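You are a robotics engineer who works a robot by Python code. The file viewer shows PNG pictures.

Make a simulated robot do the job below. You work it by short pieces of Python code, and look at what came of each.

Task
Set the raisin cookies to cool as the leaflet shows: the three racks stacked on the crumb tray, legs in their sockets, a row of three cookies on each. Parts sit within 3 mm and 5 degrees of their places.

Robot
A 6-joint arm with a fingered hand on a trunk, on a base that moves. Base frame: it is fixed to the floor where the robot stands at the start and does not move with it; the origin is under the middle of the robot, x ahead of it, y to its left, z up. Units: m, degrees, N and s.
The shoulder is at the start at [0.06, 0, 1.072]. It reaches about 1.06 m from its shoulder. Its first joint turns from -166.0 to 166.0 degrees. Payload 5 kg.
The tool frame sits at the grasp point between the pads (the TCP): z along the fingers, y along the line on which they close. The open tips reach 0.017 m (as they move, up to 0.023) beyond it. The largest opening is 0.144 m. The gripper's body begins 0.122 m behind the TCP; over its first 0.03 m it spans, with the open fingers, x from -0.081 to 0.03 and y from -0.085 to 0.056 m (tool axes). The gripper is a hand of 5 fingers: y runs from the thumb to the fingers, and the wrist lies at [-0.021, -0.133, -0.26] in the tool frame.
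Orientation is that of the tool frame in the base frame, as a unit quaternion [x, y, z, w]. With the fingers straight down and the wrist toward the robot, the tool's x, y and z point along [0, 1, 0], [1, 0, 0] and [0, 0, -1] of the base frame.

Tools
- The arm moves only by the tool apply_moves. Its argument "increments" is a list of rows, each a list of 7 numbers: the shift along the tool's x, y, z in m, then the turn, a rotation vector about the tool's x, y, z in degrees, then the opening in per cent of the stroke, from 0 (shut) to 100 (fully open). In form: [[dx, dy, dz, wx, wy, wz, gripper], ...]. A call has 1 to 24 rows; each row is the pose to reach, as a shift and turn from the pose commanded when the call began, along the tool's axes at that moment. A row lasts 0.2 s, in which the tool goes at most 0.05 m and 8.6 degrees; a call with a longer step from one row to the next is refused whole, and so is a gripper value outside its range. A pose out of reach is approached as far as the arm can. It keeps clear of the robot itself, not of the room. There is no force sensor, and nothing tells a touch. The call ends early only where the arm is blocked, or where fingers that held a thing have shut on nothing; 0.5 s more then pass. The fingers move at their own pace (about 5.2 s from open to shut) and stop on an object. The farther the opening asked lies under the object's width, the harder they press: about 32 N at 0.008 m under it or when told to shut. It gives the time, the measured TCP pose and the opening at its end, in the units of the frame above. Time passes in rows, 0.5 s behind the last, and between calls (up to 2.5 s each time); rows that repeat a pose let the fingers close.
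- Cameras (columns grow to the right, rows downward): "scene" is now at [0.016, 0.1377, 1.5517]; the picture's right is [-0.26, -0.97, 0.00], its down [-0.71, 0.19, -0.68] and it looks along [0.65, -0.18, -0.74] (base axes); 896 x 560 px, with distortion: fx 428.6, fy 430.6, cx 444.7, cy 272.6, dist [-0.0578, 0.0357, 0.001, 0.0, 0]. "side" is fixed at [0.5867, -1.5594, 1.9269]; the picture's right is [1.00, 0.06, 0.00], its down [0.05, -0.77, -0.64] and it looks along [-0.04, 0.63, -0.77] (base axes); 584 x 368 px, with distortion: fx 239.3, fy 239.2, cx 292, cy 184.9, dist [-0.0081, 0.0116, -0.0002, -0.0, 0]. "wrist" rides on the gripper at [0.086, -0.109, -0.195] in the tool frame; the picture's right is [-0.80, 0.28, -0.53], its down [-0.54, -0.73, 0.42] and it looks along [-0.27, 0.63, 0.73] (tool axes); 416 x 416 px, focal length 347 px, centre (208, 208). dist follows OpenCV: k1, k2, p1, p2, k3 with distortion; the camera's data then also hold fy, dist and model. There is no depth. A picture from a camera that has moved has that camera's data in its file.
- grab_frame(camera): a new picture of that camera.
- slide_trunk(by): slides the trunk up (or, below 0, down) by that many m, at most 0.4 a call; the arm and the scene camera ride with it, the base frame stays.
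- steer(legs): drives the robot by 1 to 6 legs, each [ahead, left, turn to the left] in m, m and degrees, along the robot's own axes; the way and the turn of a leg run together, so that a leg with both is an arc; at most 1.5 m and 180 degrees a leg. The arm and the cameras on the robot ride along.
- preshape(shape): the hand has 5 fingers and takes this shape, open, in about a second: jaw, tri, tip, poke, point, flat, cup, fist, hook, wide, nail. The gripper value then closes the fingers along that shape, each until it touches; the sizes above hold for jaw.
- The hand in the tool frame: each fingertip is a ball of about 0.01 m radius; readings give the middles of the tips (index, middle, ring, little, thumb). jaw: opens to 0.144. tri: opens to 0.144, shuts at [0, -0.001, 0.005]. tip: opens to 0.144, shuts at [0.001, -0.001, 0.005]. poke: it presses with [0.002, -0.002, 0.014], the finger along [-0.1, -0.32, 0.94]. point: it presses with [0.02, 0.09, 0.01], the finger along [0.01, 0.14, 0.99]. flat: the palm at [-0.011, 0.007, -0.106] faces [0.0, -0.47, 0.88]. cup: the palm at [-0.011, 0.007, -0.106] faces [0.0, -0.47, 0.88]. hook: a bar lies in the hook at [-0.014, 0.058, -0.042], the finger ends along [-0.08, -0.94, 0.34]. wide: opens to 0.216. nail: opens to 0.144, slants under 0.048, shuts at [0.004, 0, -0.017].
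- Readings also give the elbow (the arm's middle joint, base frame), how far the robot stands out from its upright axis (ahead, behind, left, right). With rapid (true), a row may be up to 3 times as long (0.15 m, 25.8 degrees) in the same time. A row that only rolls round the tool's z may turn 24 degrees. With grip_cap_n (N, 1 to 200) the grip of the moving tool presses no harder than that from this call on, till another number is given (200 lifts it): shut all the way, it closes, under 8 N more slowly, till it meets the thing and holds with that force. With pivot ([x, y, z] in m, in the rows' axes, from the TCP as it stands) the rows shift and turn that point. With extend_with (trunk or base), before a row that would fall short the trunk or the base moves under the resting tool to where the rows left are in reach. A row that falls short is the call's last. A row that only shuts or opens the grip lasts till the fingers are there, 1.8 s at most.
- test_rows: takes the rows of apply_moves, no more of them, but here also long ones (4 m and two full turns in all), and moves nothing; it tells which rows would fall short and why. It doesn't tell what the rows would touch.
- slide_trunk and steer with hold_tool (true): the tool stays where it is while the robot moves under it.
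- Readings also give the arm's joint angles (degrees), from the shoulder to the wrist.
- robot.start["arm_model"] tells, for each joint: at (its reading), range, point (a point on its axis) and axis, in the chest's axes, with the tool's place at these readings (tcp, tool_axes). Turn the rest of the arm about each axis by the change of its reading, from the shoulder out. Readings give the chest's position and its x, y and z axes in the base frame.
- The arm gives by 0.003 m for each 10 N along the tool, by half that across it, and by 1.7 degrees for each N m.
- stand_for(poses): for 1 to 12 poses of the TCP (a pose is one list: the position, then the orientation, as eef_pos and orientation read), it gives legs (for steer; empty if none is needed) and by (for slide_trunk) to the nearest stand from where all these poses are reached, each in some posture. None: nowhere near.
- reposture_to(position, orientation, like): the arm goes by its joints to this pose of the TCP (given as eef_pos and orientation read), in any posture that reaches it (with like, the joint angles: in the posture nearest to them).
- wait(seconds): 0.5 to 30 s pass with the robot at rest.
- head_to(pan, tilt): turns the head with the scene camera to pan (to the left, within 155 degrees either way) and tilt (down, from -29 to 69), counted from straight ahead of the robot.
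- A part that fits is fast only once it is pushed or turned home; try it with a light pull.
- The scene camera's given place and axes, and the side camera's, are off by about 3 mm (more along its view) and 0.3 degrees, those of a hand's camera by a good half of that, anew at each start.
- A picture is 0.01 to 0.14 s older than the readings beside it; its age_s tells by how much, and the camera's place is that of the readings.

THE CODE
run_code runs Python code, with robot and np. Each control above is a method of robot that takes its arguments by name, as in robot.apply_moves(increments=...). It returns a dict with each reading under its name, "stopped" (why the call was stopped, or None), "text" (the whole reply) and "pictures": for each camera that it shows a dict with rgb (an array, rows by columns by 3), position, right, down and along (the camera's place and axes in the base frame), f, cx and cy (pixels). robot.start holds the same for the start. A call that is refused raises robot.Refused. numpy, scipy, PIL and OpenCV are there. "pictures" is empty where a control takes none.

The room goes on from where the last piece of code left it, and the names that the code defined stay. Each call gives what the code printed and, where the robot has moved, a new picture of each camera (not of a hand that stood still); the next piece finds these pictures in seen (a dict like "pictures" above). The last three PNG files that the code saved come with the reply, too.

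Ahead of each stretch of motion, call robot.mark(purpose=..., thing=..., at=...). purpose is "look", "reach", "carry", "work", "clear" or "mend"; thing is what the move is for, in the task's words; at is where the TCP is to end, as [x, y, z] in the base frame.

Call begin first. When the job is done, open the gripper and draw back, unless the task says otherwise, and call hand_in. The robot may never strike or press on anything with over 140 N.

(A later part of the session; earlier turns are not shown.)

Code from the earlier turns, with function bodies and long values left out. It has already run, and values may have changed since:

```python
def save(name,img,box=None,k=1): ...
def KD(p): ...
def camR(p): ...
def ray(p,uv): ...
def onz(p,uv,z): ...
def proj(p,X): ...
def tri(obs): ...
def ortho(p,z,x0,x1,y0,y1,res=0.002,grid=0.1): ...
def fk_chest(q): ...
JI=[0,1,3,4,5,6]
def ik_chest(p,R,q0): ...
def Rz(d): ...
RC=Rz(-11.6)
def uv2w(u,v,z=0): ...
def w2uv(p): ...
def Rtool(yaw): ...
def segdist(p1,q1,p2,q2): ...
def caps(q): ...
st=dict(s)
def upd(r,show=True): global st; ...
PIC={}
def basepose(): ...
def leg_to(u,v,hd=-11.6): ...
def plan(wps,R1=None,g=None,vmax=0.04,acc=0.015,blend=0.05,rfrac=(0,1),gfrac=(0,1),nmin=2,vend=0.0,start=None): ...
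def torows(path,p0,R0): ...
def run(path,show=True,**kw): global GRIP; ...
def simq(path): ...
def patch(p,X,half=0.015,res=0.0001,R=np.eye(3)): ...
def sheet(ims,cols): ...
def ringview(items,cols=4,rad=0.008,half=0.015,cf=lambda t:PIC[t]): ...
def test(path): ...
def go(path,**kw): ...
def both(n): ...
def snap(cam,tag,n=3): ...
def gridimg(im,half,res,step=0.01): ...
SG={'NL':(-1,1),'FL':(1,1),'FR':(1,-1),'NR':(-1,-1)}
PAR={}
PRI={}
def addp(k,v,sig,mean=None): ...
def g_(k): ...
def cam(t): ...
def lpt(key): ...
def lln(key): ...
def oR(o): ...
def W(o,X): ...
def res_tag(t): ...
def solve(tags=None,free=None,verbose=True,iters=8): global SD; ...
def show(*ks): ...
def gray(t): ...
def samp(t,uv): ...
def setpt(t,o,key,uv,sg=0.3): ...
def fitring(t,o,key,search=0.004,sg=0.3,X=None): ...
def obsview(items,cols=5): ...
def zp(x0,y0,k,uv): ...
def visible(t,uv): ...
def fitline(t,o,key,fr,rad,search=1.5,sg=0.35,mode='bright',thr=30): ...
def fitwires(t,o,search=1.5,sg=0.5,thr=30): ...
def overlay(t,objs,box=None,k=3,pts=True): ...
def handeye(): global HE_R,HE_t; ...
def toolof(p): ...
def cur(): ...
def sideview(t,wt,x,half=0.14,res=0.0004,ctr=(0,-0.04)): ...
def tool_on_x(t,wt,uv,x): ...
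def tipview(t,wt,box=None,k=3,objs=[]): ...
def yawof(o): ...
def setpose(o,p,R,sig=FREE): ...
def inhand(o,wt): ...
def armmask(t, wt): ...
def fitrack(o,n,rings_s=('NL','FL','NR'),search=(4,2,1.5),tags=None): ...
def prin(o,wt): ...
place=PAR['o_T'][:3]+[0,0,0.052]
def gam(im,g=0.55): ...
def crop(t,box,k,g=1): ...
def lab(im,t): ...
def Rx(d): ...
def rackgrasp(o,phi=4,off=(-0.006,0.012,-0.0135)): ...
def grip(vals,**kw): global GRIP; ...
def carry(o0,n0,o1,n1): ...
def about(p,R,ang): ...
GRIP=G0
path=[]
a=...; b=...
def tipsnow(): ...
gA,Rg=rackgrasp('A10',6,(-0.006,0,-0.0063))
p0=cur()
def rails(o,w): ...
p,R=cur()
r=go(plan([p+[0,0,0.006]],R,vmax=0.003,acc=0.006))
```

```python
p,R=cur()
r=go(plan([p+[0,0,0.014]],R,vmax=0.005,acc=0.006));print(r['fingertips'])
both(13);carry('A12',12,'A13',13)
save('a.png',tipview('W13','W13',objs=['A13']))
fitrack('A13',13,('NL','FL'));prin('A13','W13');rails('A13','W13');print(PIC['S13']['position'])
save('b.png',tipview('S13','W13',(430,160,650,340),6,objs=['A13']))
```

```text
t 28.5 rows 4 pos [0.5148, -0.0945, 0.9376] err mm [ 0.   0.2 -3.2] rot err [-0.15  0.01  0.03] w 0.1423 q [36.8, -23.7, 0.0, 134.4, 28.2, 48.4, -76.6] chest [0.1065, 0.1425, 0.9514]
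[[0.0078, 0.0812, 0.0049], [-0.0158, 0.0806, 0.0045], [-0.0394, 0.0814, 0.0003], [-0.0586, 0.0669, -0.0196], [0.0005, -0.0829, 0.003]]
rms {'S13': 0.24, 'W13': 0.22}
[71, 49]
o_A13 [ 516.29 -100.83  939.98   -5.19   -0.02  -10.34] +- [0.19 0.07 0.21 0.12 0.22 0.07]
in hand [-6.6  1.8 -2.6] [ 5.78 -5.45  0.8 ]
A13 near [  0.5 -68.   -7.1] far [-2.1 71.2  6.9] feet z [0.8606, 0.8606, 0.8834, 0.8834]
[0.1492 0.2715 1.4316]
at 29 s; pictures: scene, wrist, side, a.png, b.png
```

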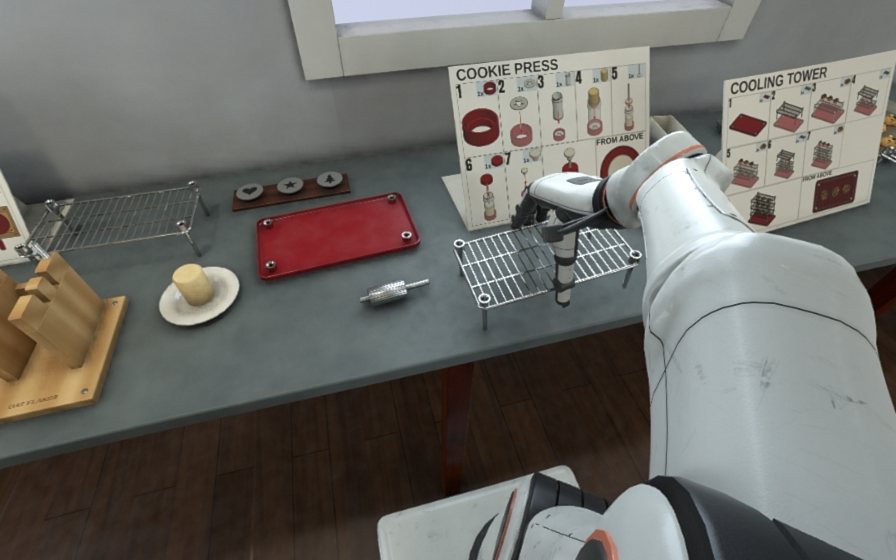

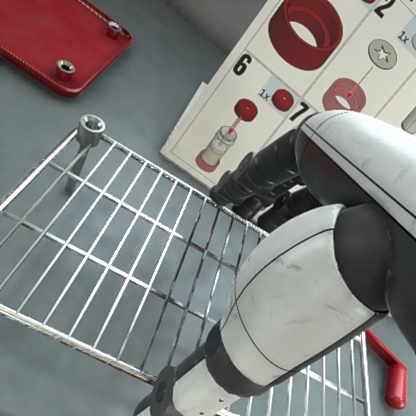

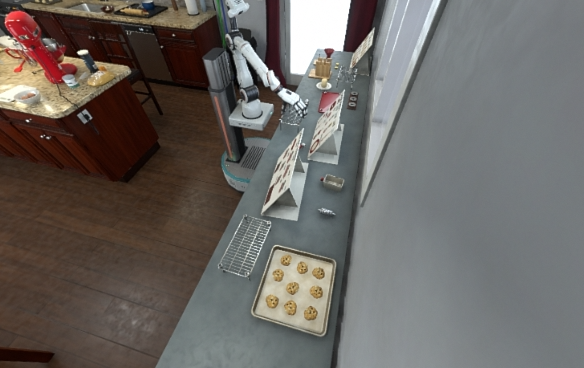

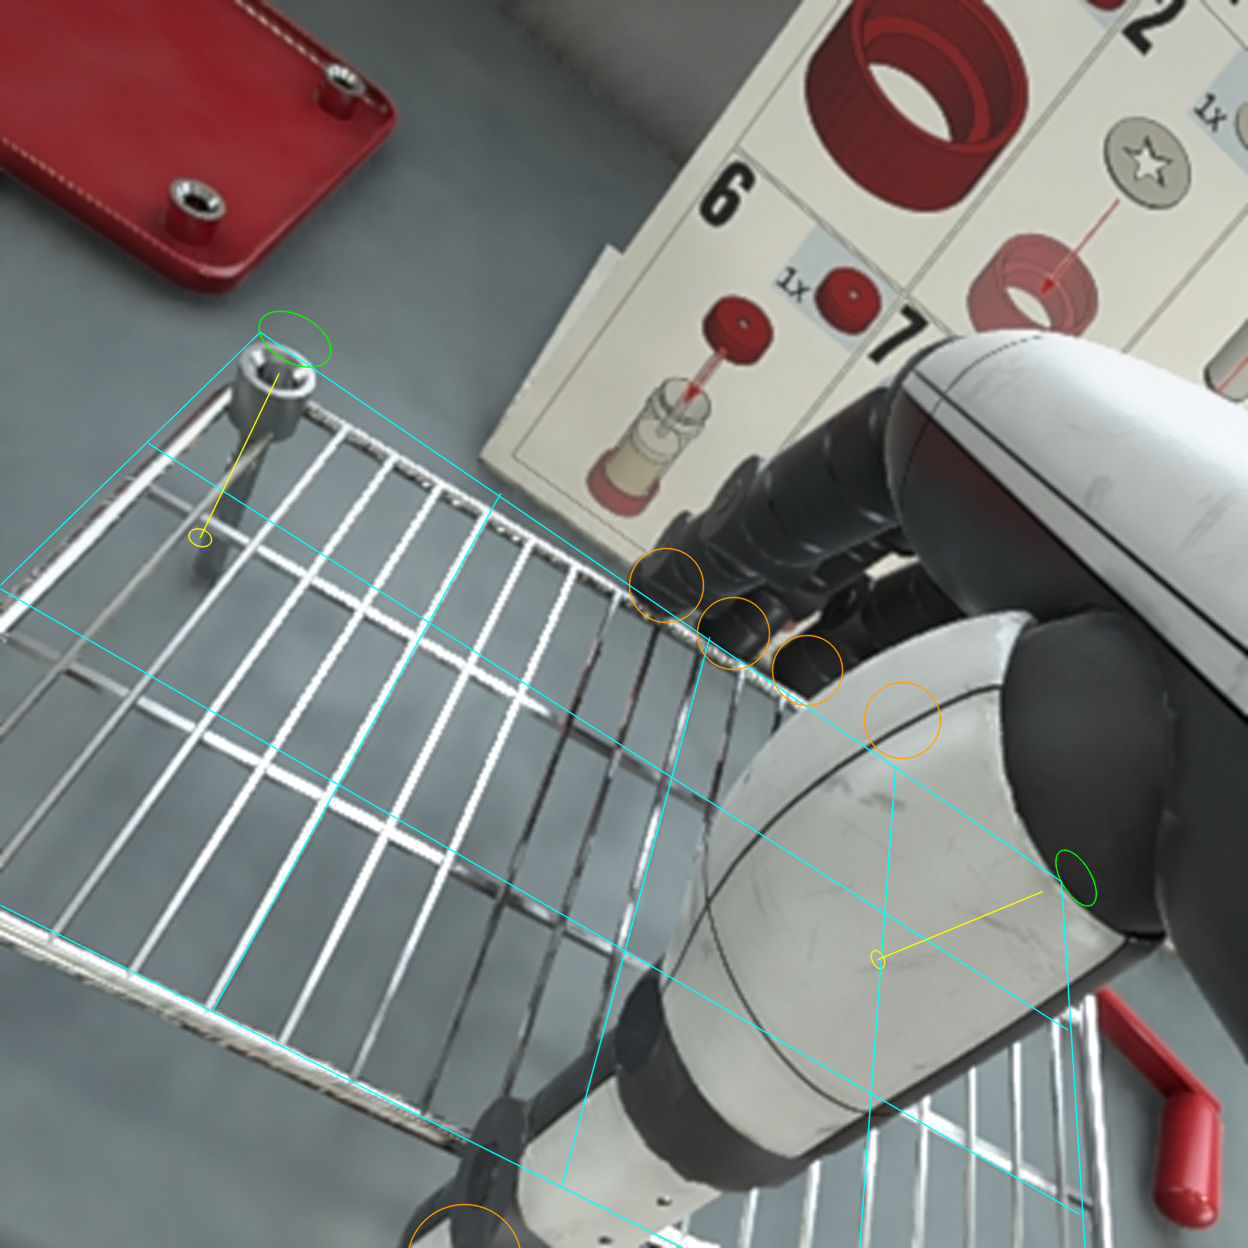

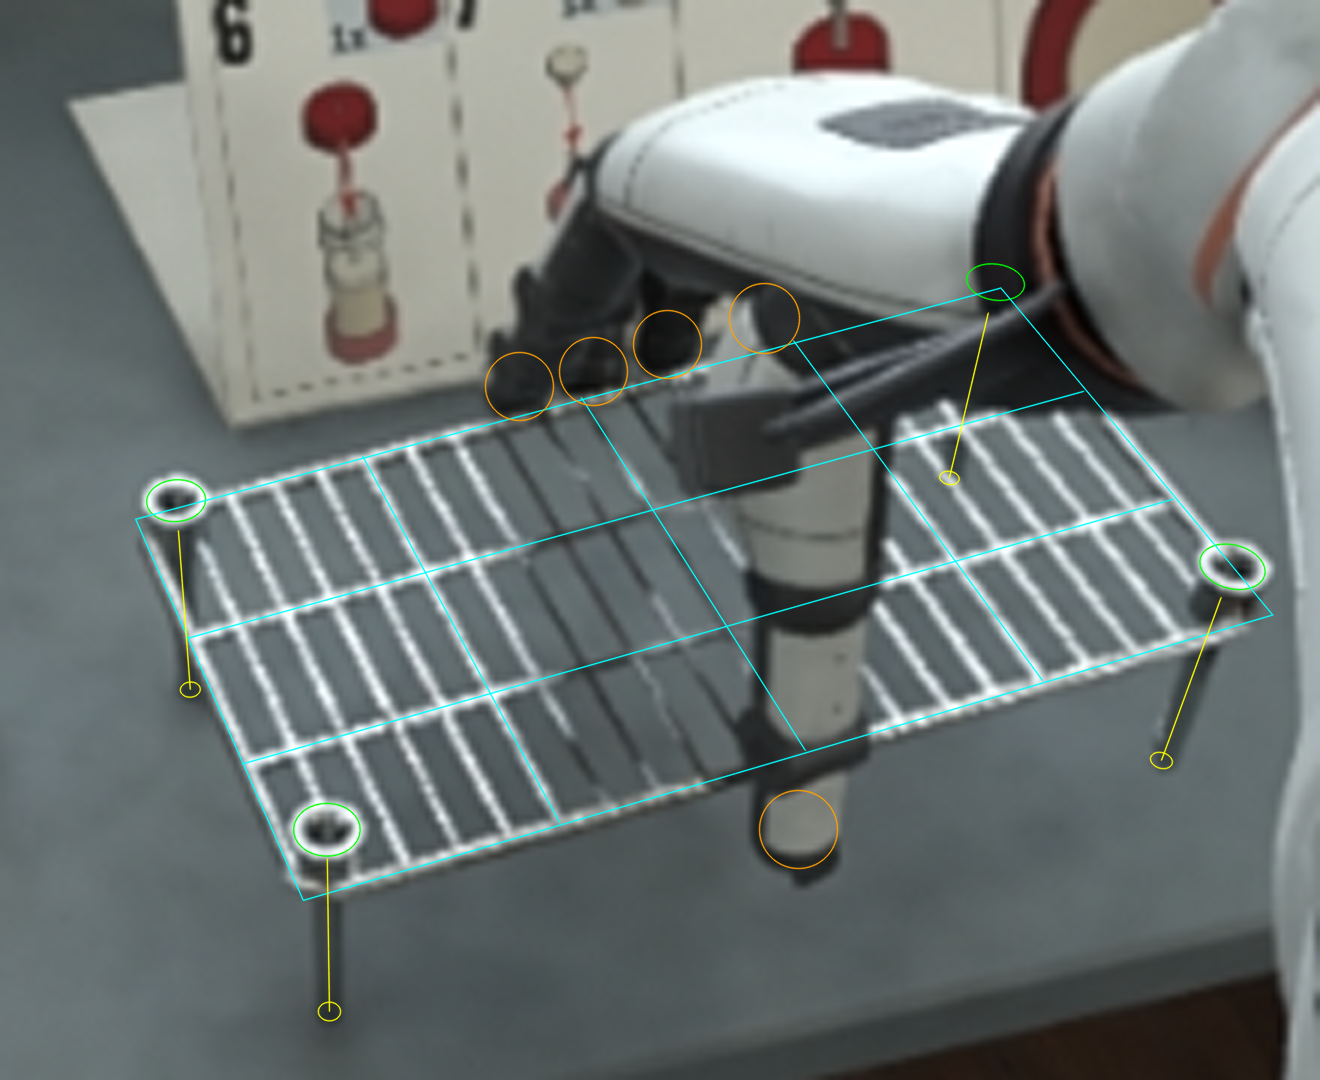

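```python
print(robot.grab_frame(camera='wrist')['text'])
robot.mark(purpose='mend',thing='first rack',at=cur()[0].tolist())
r=upd(robot.wait(seconds=0.5));print(r['fingertips'])
both(14);carry('A13',13,'A14',14)
fitrack('A14',14,('NL','FL'));prin('A14','W14');rails('A14','W14');print(PIC['S14']['position'],toolof(PIC['W13'])[0],toolof(PIC['W14'])[0])
save('b.png',sheet([lab(crop(t,(115,316,235,416),6,.55),t) for t in ['W13','W14']]+[crop(t,(190,150,310,250),6,.5) for t in ['W13','W14']],2))
```

```text
taken
{'stopped': None, 't': 29.0, 'eef_pos': [0.5148, -0.0946, 0.9376], 'orientation': [0.762, 0.646, 0.034, 0.038], 'grip_width': 0.1423, 'joint angles': [36.8, -23.6, 0.0, 134.3, 28.1, 48.4, -76.5], 'robot x, y, heading': [0.1036, 0.1407, -12.1], 'chest position': [0.1065, 0.1425, 0.9514]}
[[0.0078, 0.0812, 0.0049], [-0.0158, 0.0806, 0.0045], [-0.0394, 0.0814, 0.0003], [-0.0586, 0.0669, -0.0196], [0.0005, -0.0829, 0.003]]
rms {'S14': 0.24, 'W14': 0.24}
[71, 50]
o_A14 [ 516.34 -100.93  939.89   -5.14   -0.02  -10.35] +- [0.19 0.07 0.21 0.11 0.21 0.07]
in hand [-6.6  1.7 -2.4] [ 5.74 -5.43  0.81]
A14 near [  0.5 -68.1  -6.8] far [-2.1 71.2  7.1] feet z [0.8606, 0.8606, 0.8832, 0.8832]
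[0.1493 0.2715 1.4316] [ 0.5159 -0.0941  0.9372] [ 0.5159 -0.0942  0.9374]
at 29 s; pictures: scene, wrist, side, b.png
```

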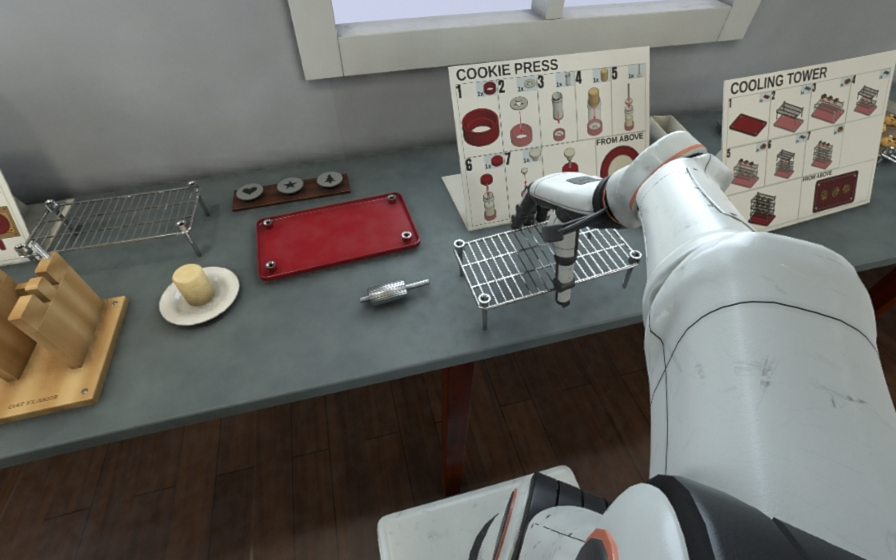

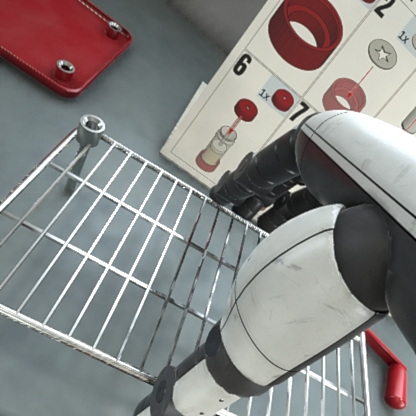

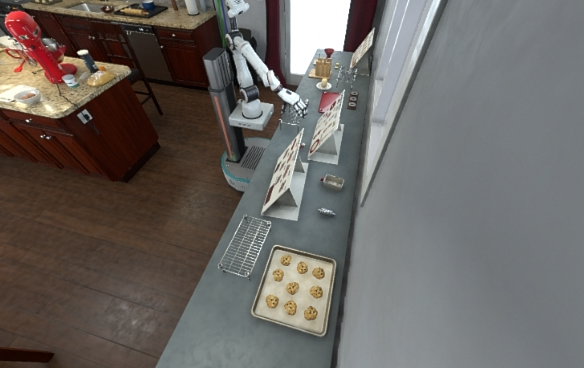

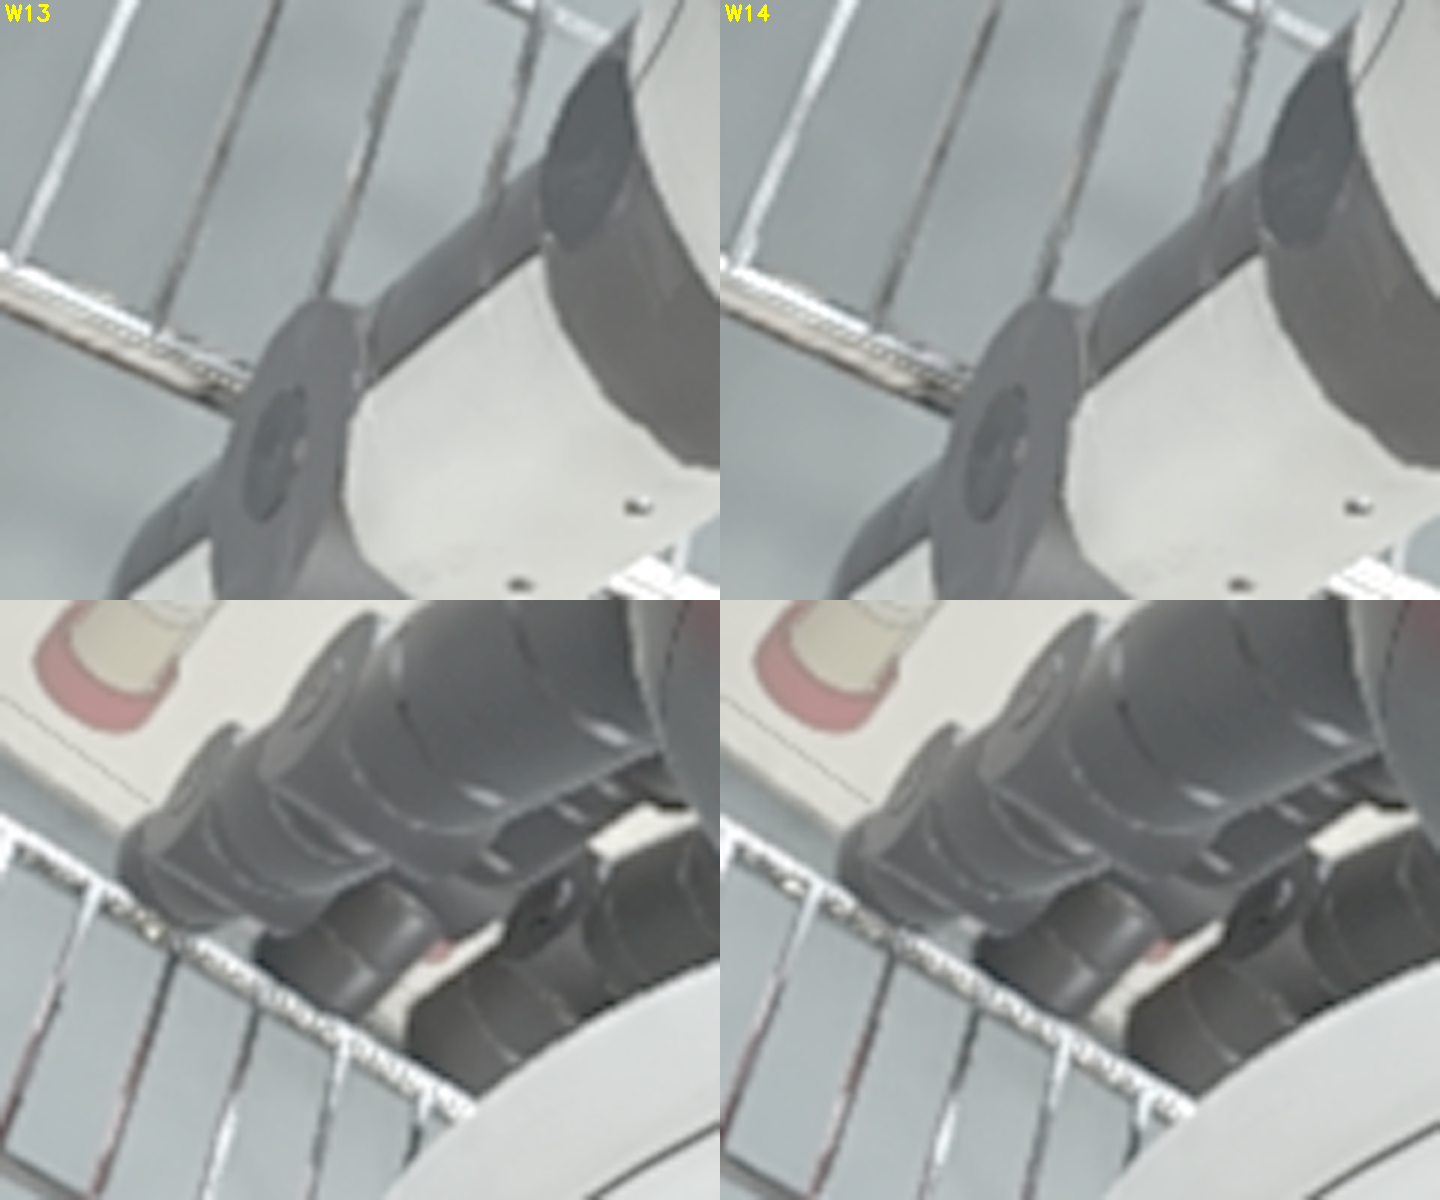

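```python
PAR['A'][0]=0.070;PAR['B'][0]=0.1355;PAR['zr'][0]=-0.002
for k in ['A','B','zr']: PRI[k]=(PAR[k].copy(),np.array([0.0005]))
ims=[]
for n in (11,12,13,14):
    o='A%d'%n
    for t,key in [('S',('foot','NL')),('S',('foot','FL')),('S',('foot','NR')),('S',('ring','NL')),('S',('ring','NR')),('W',('foot','FL')),('W',('ring','FL'))]:
        t+=str(n);u=np.round(proj(cam(t),W(o,lpt(key)))[0]).astype(int);h=9 if t[0]=='S' else 18
        ims.append(lab(overlay(t,[o],(u[0]-h,u[1]-h,u[0]+h,u[1]+h),108//h,False),t+key[1]))
save('a.png',sheet(ims,7))
ims=[]
for n in (11,12,13,14):
    o='A%d'%n
    for t,X in [('W',[-.07,.033,-.002]),('W',[-.07,.09,-.002]),('W',[.07,.033,-.002]),('W',[.07,.09,-.002]),('S',[-.07,.06,-.002]),('S',[-.07,-.08,-.002])]:
        ims.append(gridimg(patch(cam(t+str(n)),W(o,X),0.01,0.00008,oR(o)),0.01,0.00008,0.002)[:250,:250])
save('b.png',sheet(ims,6))
```

```text
at 29 s; pictures: a.png, b.png
```

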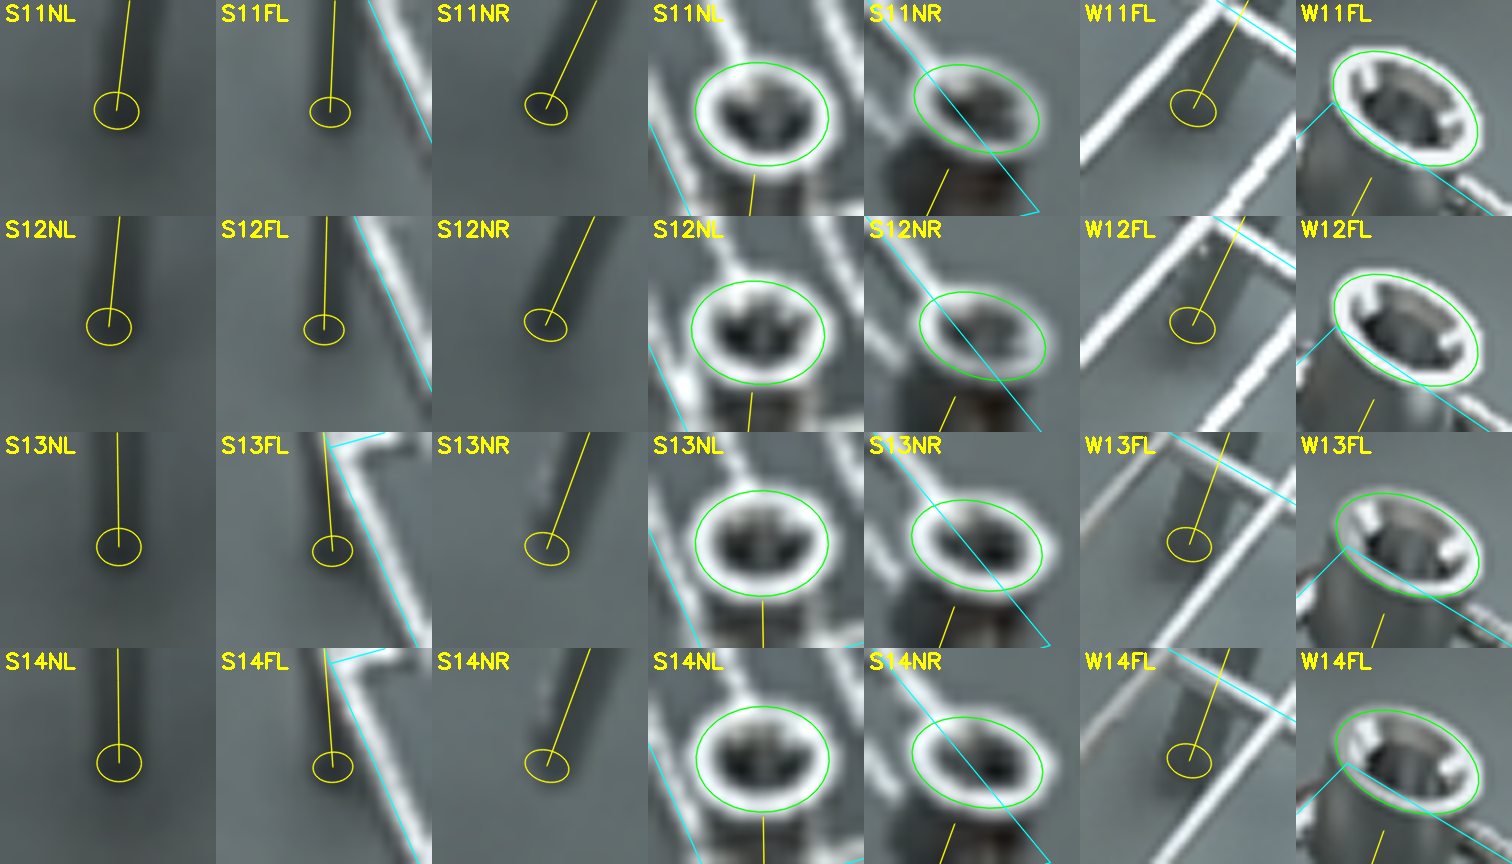

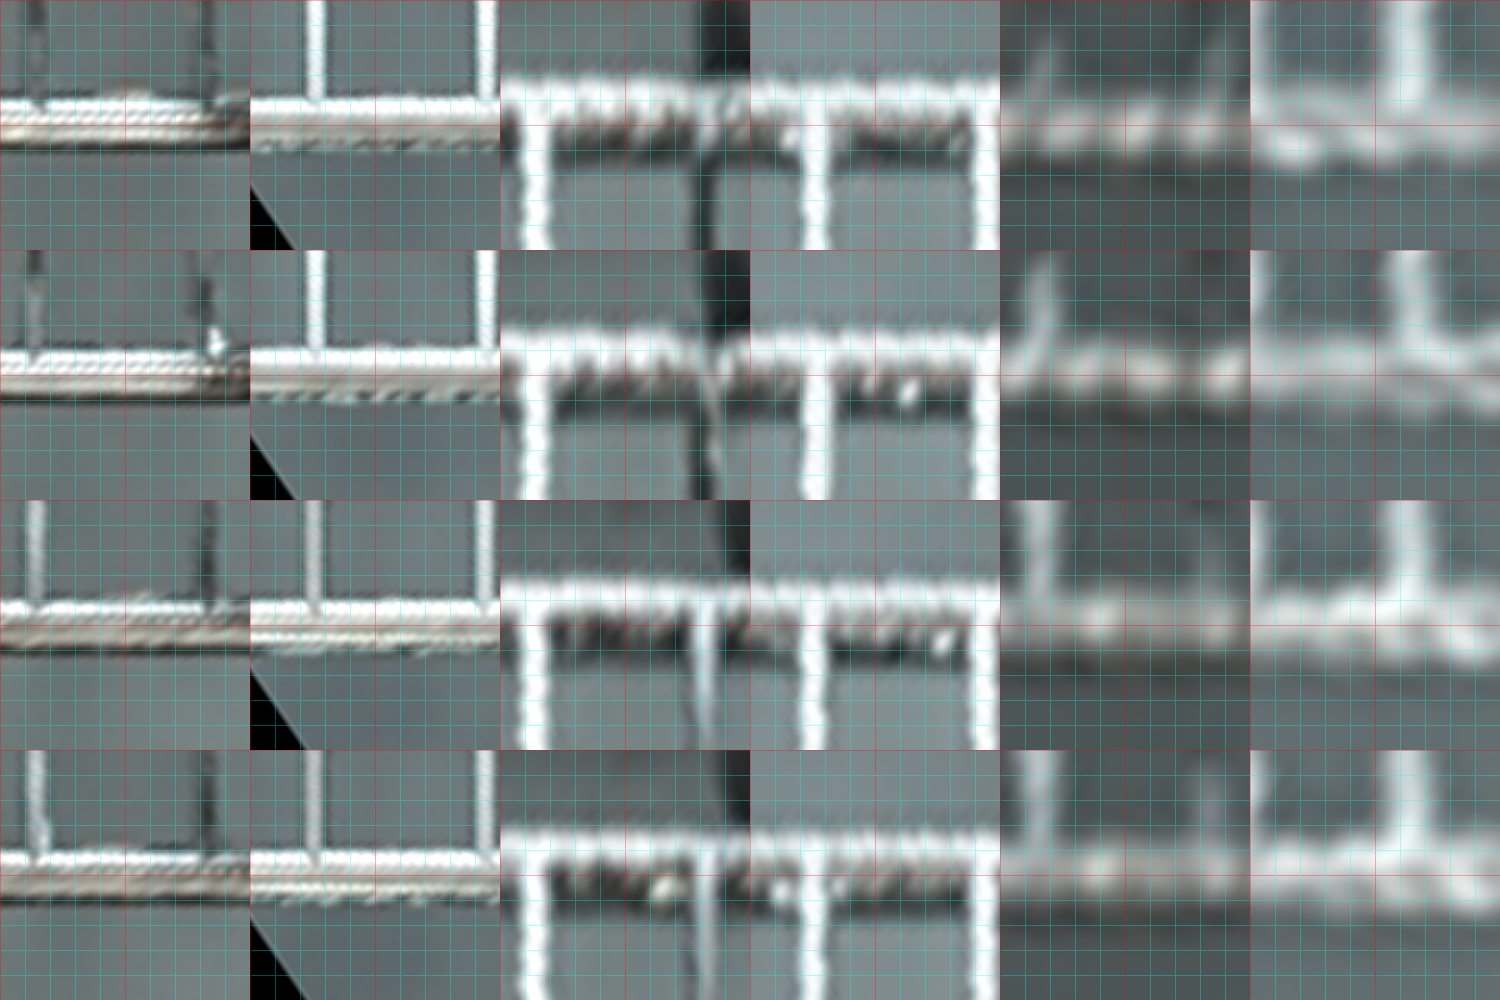

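```python
PALM=np.array([-0.011,0.007,-0.106]);PN=np.array([0,-0.47,0.88]);PN/=np.linalg.norm(PN);PA=np.array([0,PN[2],-PN[1]])
def hookpose(c,yaw,phi=26,a=-0.035,n=0.01,x=-0.022):
    R=Rtool(yaw)@Rx(-phi);return np.array(c)-R@(np.array([x,PALM[1],PALM[2]])+a*PA+n*PN),R
qn=np.array(st['joint angles'])
cA=np.array([0.516,-0.101,0.9295]);cT=PAR['o_T'][:3]+[0,0,.055];cB=np.array([.954,.5375,.9295])
for dz in (0,-0.08,-0.16):
  for bu,bv in ((-0.05,0.16),(0.0,0.3),(0.07,0.33),(0.07,0.45),(0.07,0.55)):
    B=uv2w(bu,bv,0.9514+dz);q=qn.copy();o=[]
    for c,y in [(cA+[0,0,.08],-10),(cA,-10),((cA+cT)/2+[0,0,.06],-9),(cT+[0,0,.06],-8.3),(cT,-8.3)]:
        p,R=hookpose(c,y);q,e=ik_chest(RC.T@(p-B),RC.T@R,q);o.append(str(q[JI].round(0).astype(int))+('!' if e>1e-3 else ''))
    camp=np.array([0.016,0.136,0.48])
    print(dz,bu,bv,*o,[float(round(min(segdist(camp,RC.T@(W('T',lpt(('sock',n)))-B),a,b)-r for a,b,r in caps(q)),3)) for n in SG])
```

```text
0 -0.05 0.16 [  24   -1  127   99   27 -126] [  24    8  130  120   34 -153] [   0   12  114  164   11 -171]! [-16  32  85  96 -13 -83] [-16  36  88  66 -15 -52] [0.021, -0.012, -0.059, -0.04]
0 0.0 0.3 [  44    5  120   77   46 -126] [  44   13  124   90   47 -144] [  18    8  119  109   23 -132] [  -2   21  102  164    6 -168]! [  -2   26  104  164   14 -172]! [0.025, 0.009, -0.044, -0.017]
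0 0.07 0.33 [  54    1  124   70   56 -130] [  54   10  128   80   56 -146] [  26    0  129  101   30 -132] [   0   11  115  157   11 -165] [   1   17  118  159   20 -172]! [0.021, 0.017, -0.043, -0.011]
0 0.07 0.45 [  62   16  106   60   64 -129] [  62   23  109   68   62 -141] [  39   10  117   82   43 -128] [  15   13  112  108   21 -129] [  15   19  115  125   26 -149] [0.027, 0.036, -0.03, -0.009]
0 0.07 0.55 [  67   30   86   53   71 -125] [  67   35   89   59   68 -135] [  48   20  104   71   51 -125] [  26   18  106   89   30 -120] [  26   23  108  103   32 -136] [0.034, 0.053, -0.03, -0.015]
-0.08 -0.05 0.16 [ 24  -6 121  71  27 -95] [  24   -1  127   99   27 -126] [ -1   7 109  48   3 -50] [ -16   28   80  135  -17 -122] [-16  30  84 107 -14 -95] [0.027, -0.025, -0.056, -0.045]
-0.08 0.0 0.3 [  44   -1  114   63   48 -109] [  44    5  120   77   46 -126] [ 18   2 114  77  21 -97] [-3 16 96  3  5 -6] [ -3  19 101  -6  -4   7] [0.028, -0.002, -0.043, -0.027]
-0.08 0.07 0.33 [  54   -4  118   59   58 -115] [  54    1  124   70   56 -130] [  25   -6  123   76   29 -103] [  0   5 110  62   4 -65] [   0    9  114  151    8 -157] [0.024, 0.007, -0.045, -0.021]
-0.08 0.07 0.45 [  62   12  100   52   68 -118] [  62   16  106   60   64 -129] [  39    4  112   67   44 -109] [ 15   8 107  74  19 -91] [  15   12  111  101   20 -120] [0.032, 0.032, -0.043, -0.018]
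-0.08 0.07 0.55 [  67   26   80   46   75 -116] [  67   30   86   53   71 -125] [  48   15   99   60   53 -111] [ 26  13 100  68  31 -97] [  26   17  105   84   30 -114] [0.04, 0.052, -0.044, -0.018]
-0.16 -0.05 0.16 [ 24  -9 112  47  32 -72] [ 24  -6 121  71  27 -95] [ -1   3 101   5  15 -13] [-16  26  71 -37  27  27] [-16  27  78 -48  19  42] [0.035, -0.011, -0.047, -0.05]
-0.16 0.0 0.3 [ 44  -3 106  50  52 -95] [  44   -1  114   63   48 -109] [ 18  -1 106  48  26 -69] [-3 13 89 -3 17 -6] [-3 15 95  1  8 -5] [0.035, -0.001, -0.039, -0.032]
-0.16 0.07 0.33 [  54   -7  110   49   63 -103] [  54   -4  118   59   58 -115] [ 25 -10 115  52  33 -80] [  0   2 102  11  15 -20] [  0   4 108  35   6 -40] [0.032, 0.004, -0.042, -0.024]
-0.16 0.07 0.45 [  62    9   92   45   73 -108] [  62   12  100   52   68 -118] [ 39   1 104  53  48 -94] [ 15   5  99  43  25 -63] [ 15   7 105  65  20 -83] [0.039, 0.031, -0.03, -0.022]
-0.16 0.07 0.55 [  67   25   71   40   81 -108] [  67   26   80   46   75 -116] [ 48  12  91  50  58 -99] [ 26  10  93  49  36 -78] [ 26  12  99  63  32 -91] [0.046, 0.053, -0.029, -0.023]
at 29 s; pictures: none, as the robot has not moved
```

```python
p,R=cur()
robot.mark(purpose='mend',thing='first rack',at=[0.56,-0.11,1.0])
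path=plan([p-[0,0,0.011]],R,vmax=0.006,acc=0.006)
path+=[(path[-1][0],R,77)]
r=go(path)
print(tipsnow())
p,R=cur()
r=go(plan([p+[0,0,0.045],p+RC@[0.05,0,0.075]],Rtool(-10)@Rx(-8),vmax=0.03,acc=0.012,blend=0.02))
if r:
    r=upd(robot.preshape(shape='hook'));GRIP=100.;print(r['fingertips'])
    both(15);snap('side','D15',5)
    r=upd(robot.steer(legs=[leg_to(0.07,0.45)],hold_tool=True))
    both(16)
    save('a.png',tipview('W16','W16'));save('b.png',tipview('D15','W15',(270,65,330,125),14))
```

```text
t 31.3 rows 5 pos [0.5161, -0.0943, 0.9278] err mm [-0.8  0.7  1.2] rot err [-0.34 -0.14 -0.01] w 0.1676 q [36.8, -23.2, 0.0, 135.6, 30.1, 46.5, -78.0] chest [0.1065, 0.1425, 0.9513]
[[ 0.0075  0.0937 -0.0038]
 [-0.0155  0.0952 -0.0016]
 [-0.04    0.0947 -0.0067]
 [-0.0607  0.0885 -0.0324]
 [-0.0006 -0.0934 -0.0041]]
NOT RUN: would fall short: row 2, 3 (row 2: the arm would meet the robot's body; short by 0.013 m and 0.0 degrees; another posture of the arm reaches the last pose; with extend_with the robot looks for a place from which the rows are in reach)
fingertips at the last pose, as now bent (base frame): [[0.657, -0.113, 1.019], [0.654, -0.135, 1.017], [0.649, -0.159, 1.022], [0.636, -0.178, 1.047], [0.473, -0.088, 0.994]]
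at 31 s; pictures: scene, wrist, side
```

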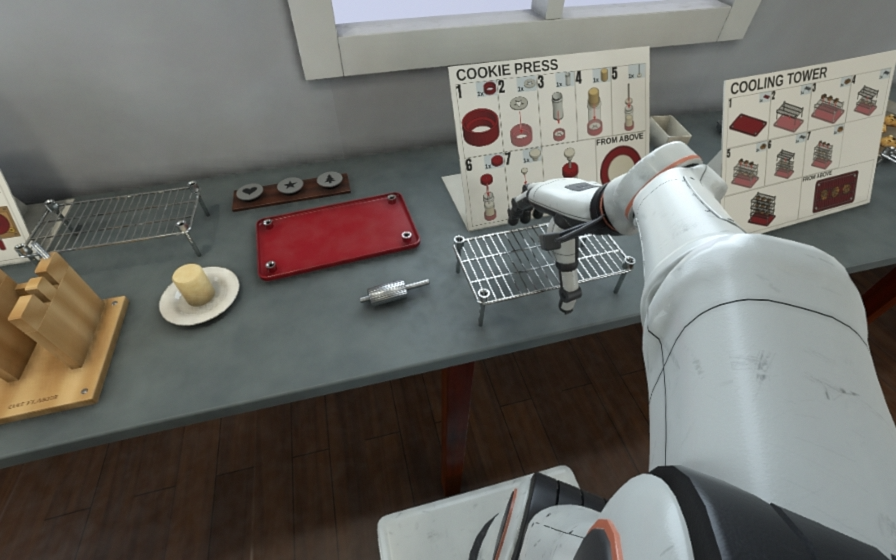

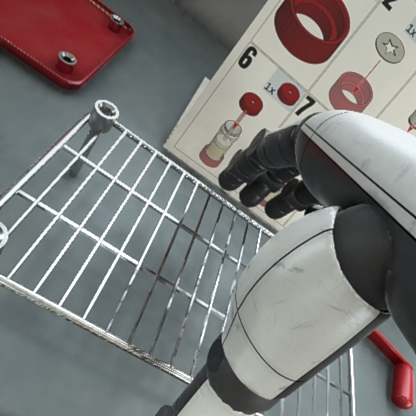

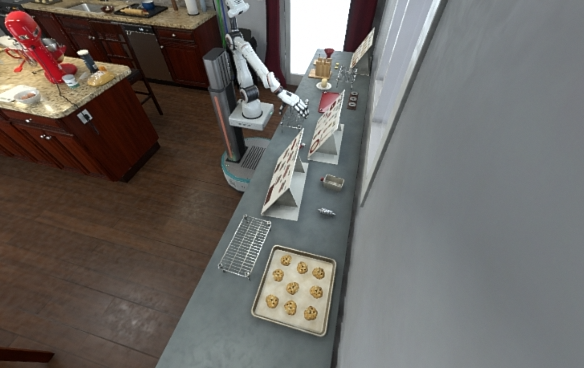

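```python
p,R=cur()
r=go(plan([p+RC@[0.004,0,0.04],p+RC@[0.04,0,0.07]],Rtool(-10)@Rx(-4),vmax=0.03,acc=0.012,blend=0.02,rfrac=(0,.5)))
if r:
    r=upd(robot.preshape(shape='hook'));GRIP=100.;print(r['fingertips'])
    both(15);snap('side','D15',5)
    r=upd(robot.steer(legs=[leg_to(0.07,0.45)],hold_tool=True));print(r['fingertips'])
    both(16)
    save('a.png',tipview('W16','W16'));save('b.png',tipview('D15','W15',(270,65,330,125),14));save('c.png',tipview('S15','W15',(450,100,650,300),6))
```

```text
t 33.0 rows 7 pos [0.5562, -0.1015, 0.9951] err mm [ 0.5 -1.5 -0.9] rot err [ 0.13  0.15 -0.08] w 0.1676 q [31.4, -19.0, 0.0, 121.7, 16.1, 53.3, -62.6] chest [0.1066, 0.1424, 0.9514]
{'stopped': None, 't': 34.6, 'eef_pos': [0.556, -0.1014, 0.995], 'orientation': [0.766, 0.642, 0.022, 0.027], 'grip_width': 0.0399, 'joint angles': [31.5, -19.1, 0.0, 121.9, 16.3, 53.1, -62.7], 'robot x, y, heading': [0.1036, 0.1407, -12.1], 'chest position': [0.1066, 0.1424, 0.9514]}
[[0.0122, 0.048, -0.0223], [-0.0146, 0.0565, -0.0106], [-0.042, 0.0452, -0.0206], [-0.0675, 0.0332, -0.0415], [0.0714, 0.0701, -0.0601]]
{'stopped': None, 't': 40.9, 'eef_pos': [0.5507, -0.1105, 0.9962], 'orientation': [0.77, 0.637, 0.023, 0.025], 'grip_width': 0.0399, 'joint angles': [58.4, 15.8, 0.0, 84.4, 19.0, 74.0, -93.8], 'robot x, y, heading': [0.1606, 0.4263, -12.3], 'chest position': [0.159, 0.4247, 0.9523]}
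[[0.0109, 0.0469, -0.0236], [-0.0148, 0.0511, -0.0152], [-0.0412, 0.0441, -0.0218], [-0.0662, 0.0313, -0.0432], [0.0692, 0.0685, -0.0588]]
at 41 s; pictures: scene, wrist, side, a.png, b.png, c.png
```

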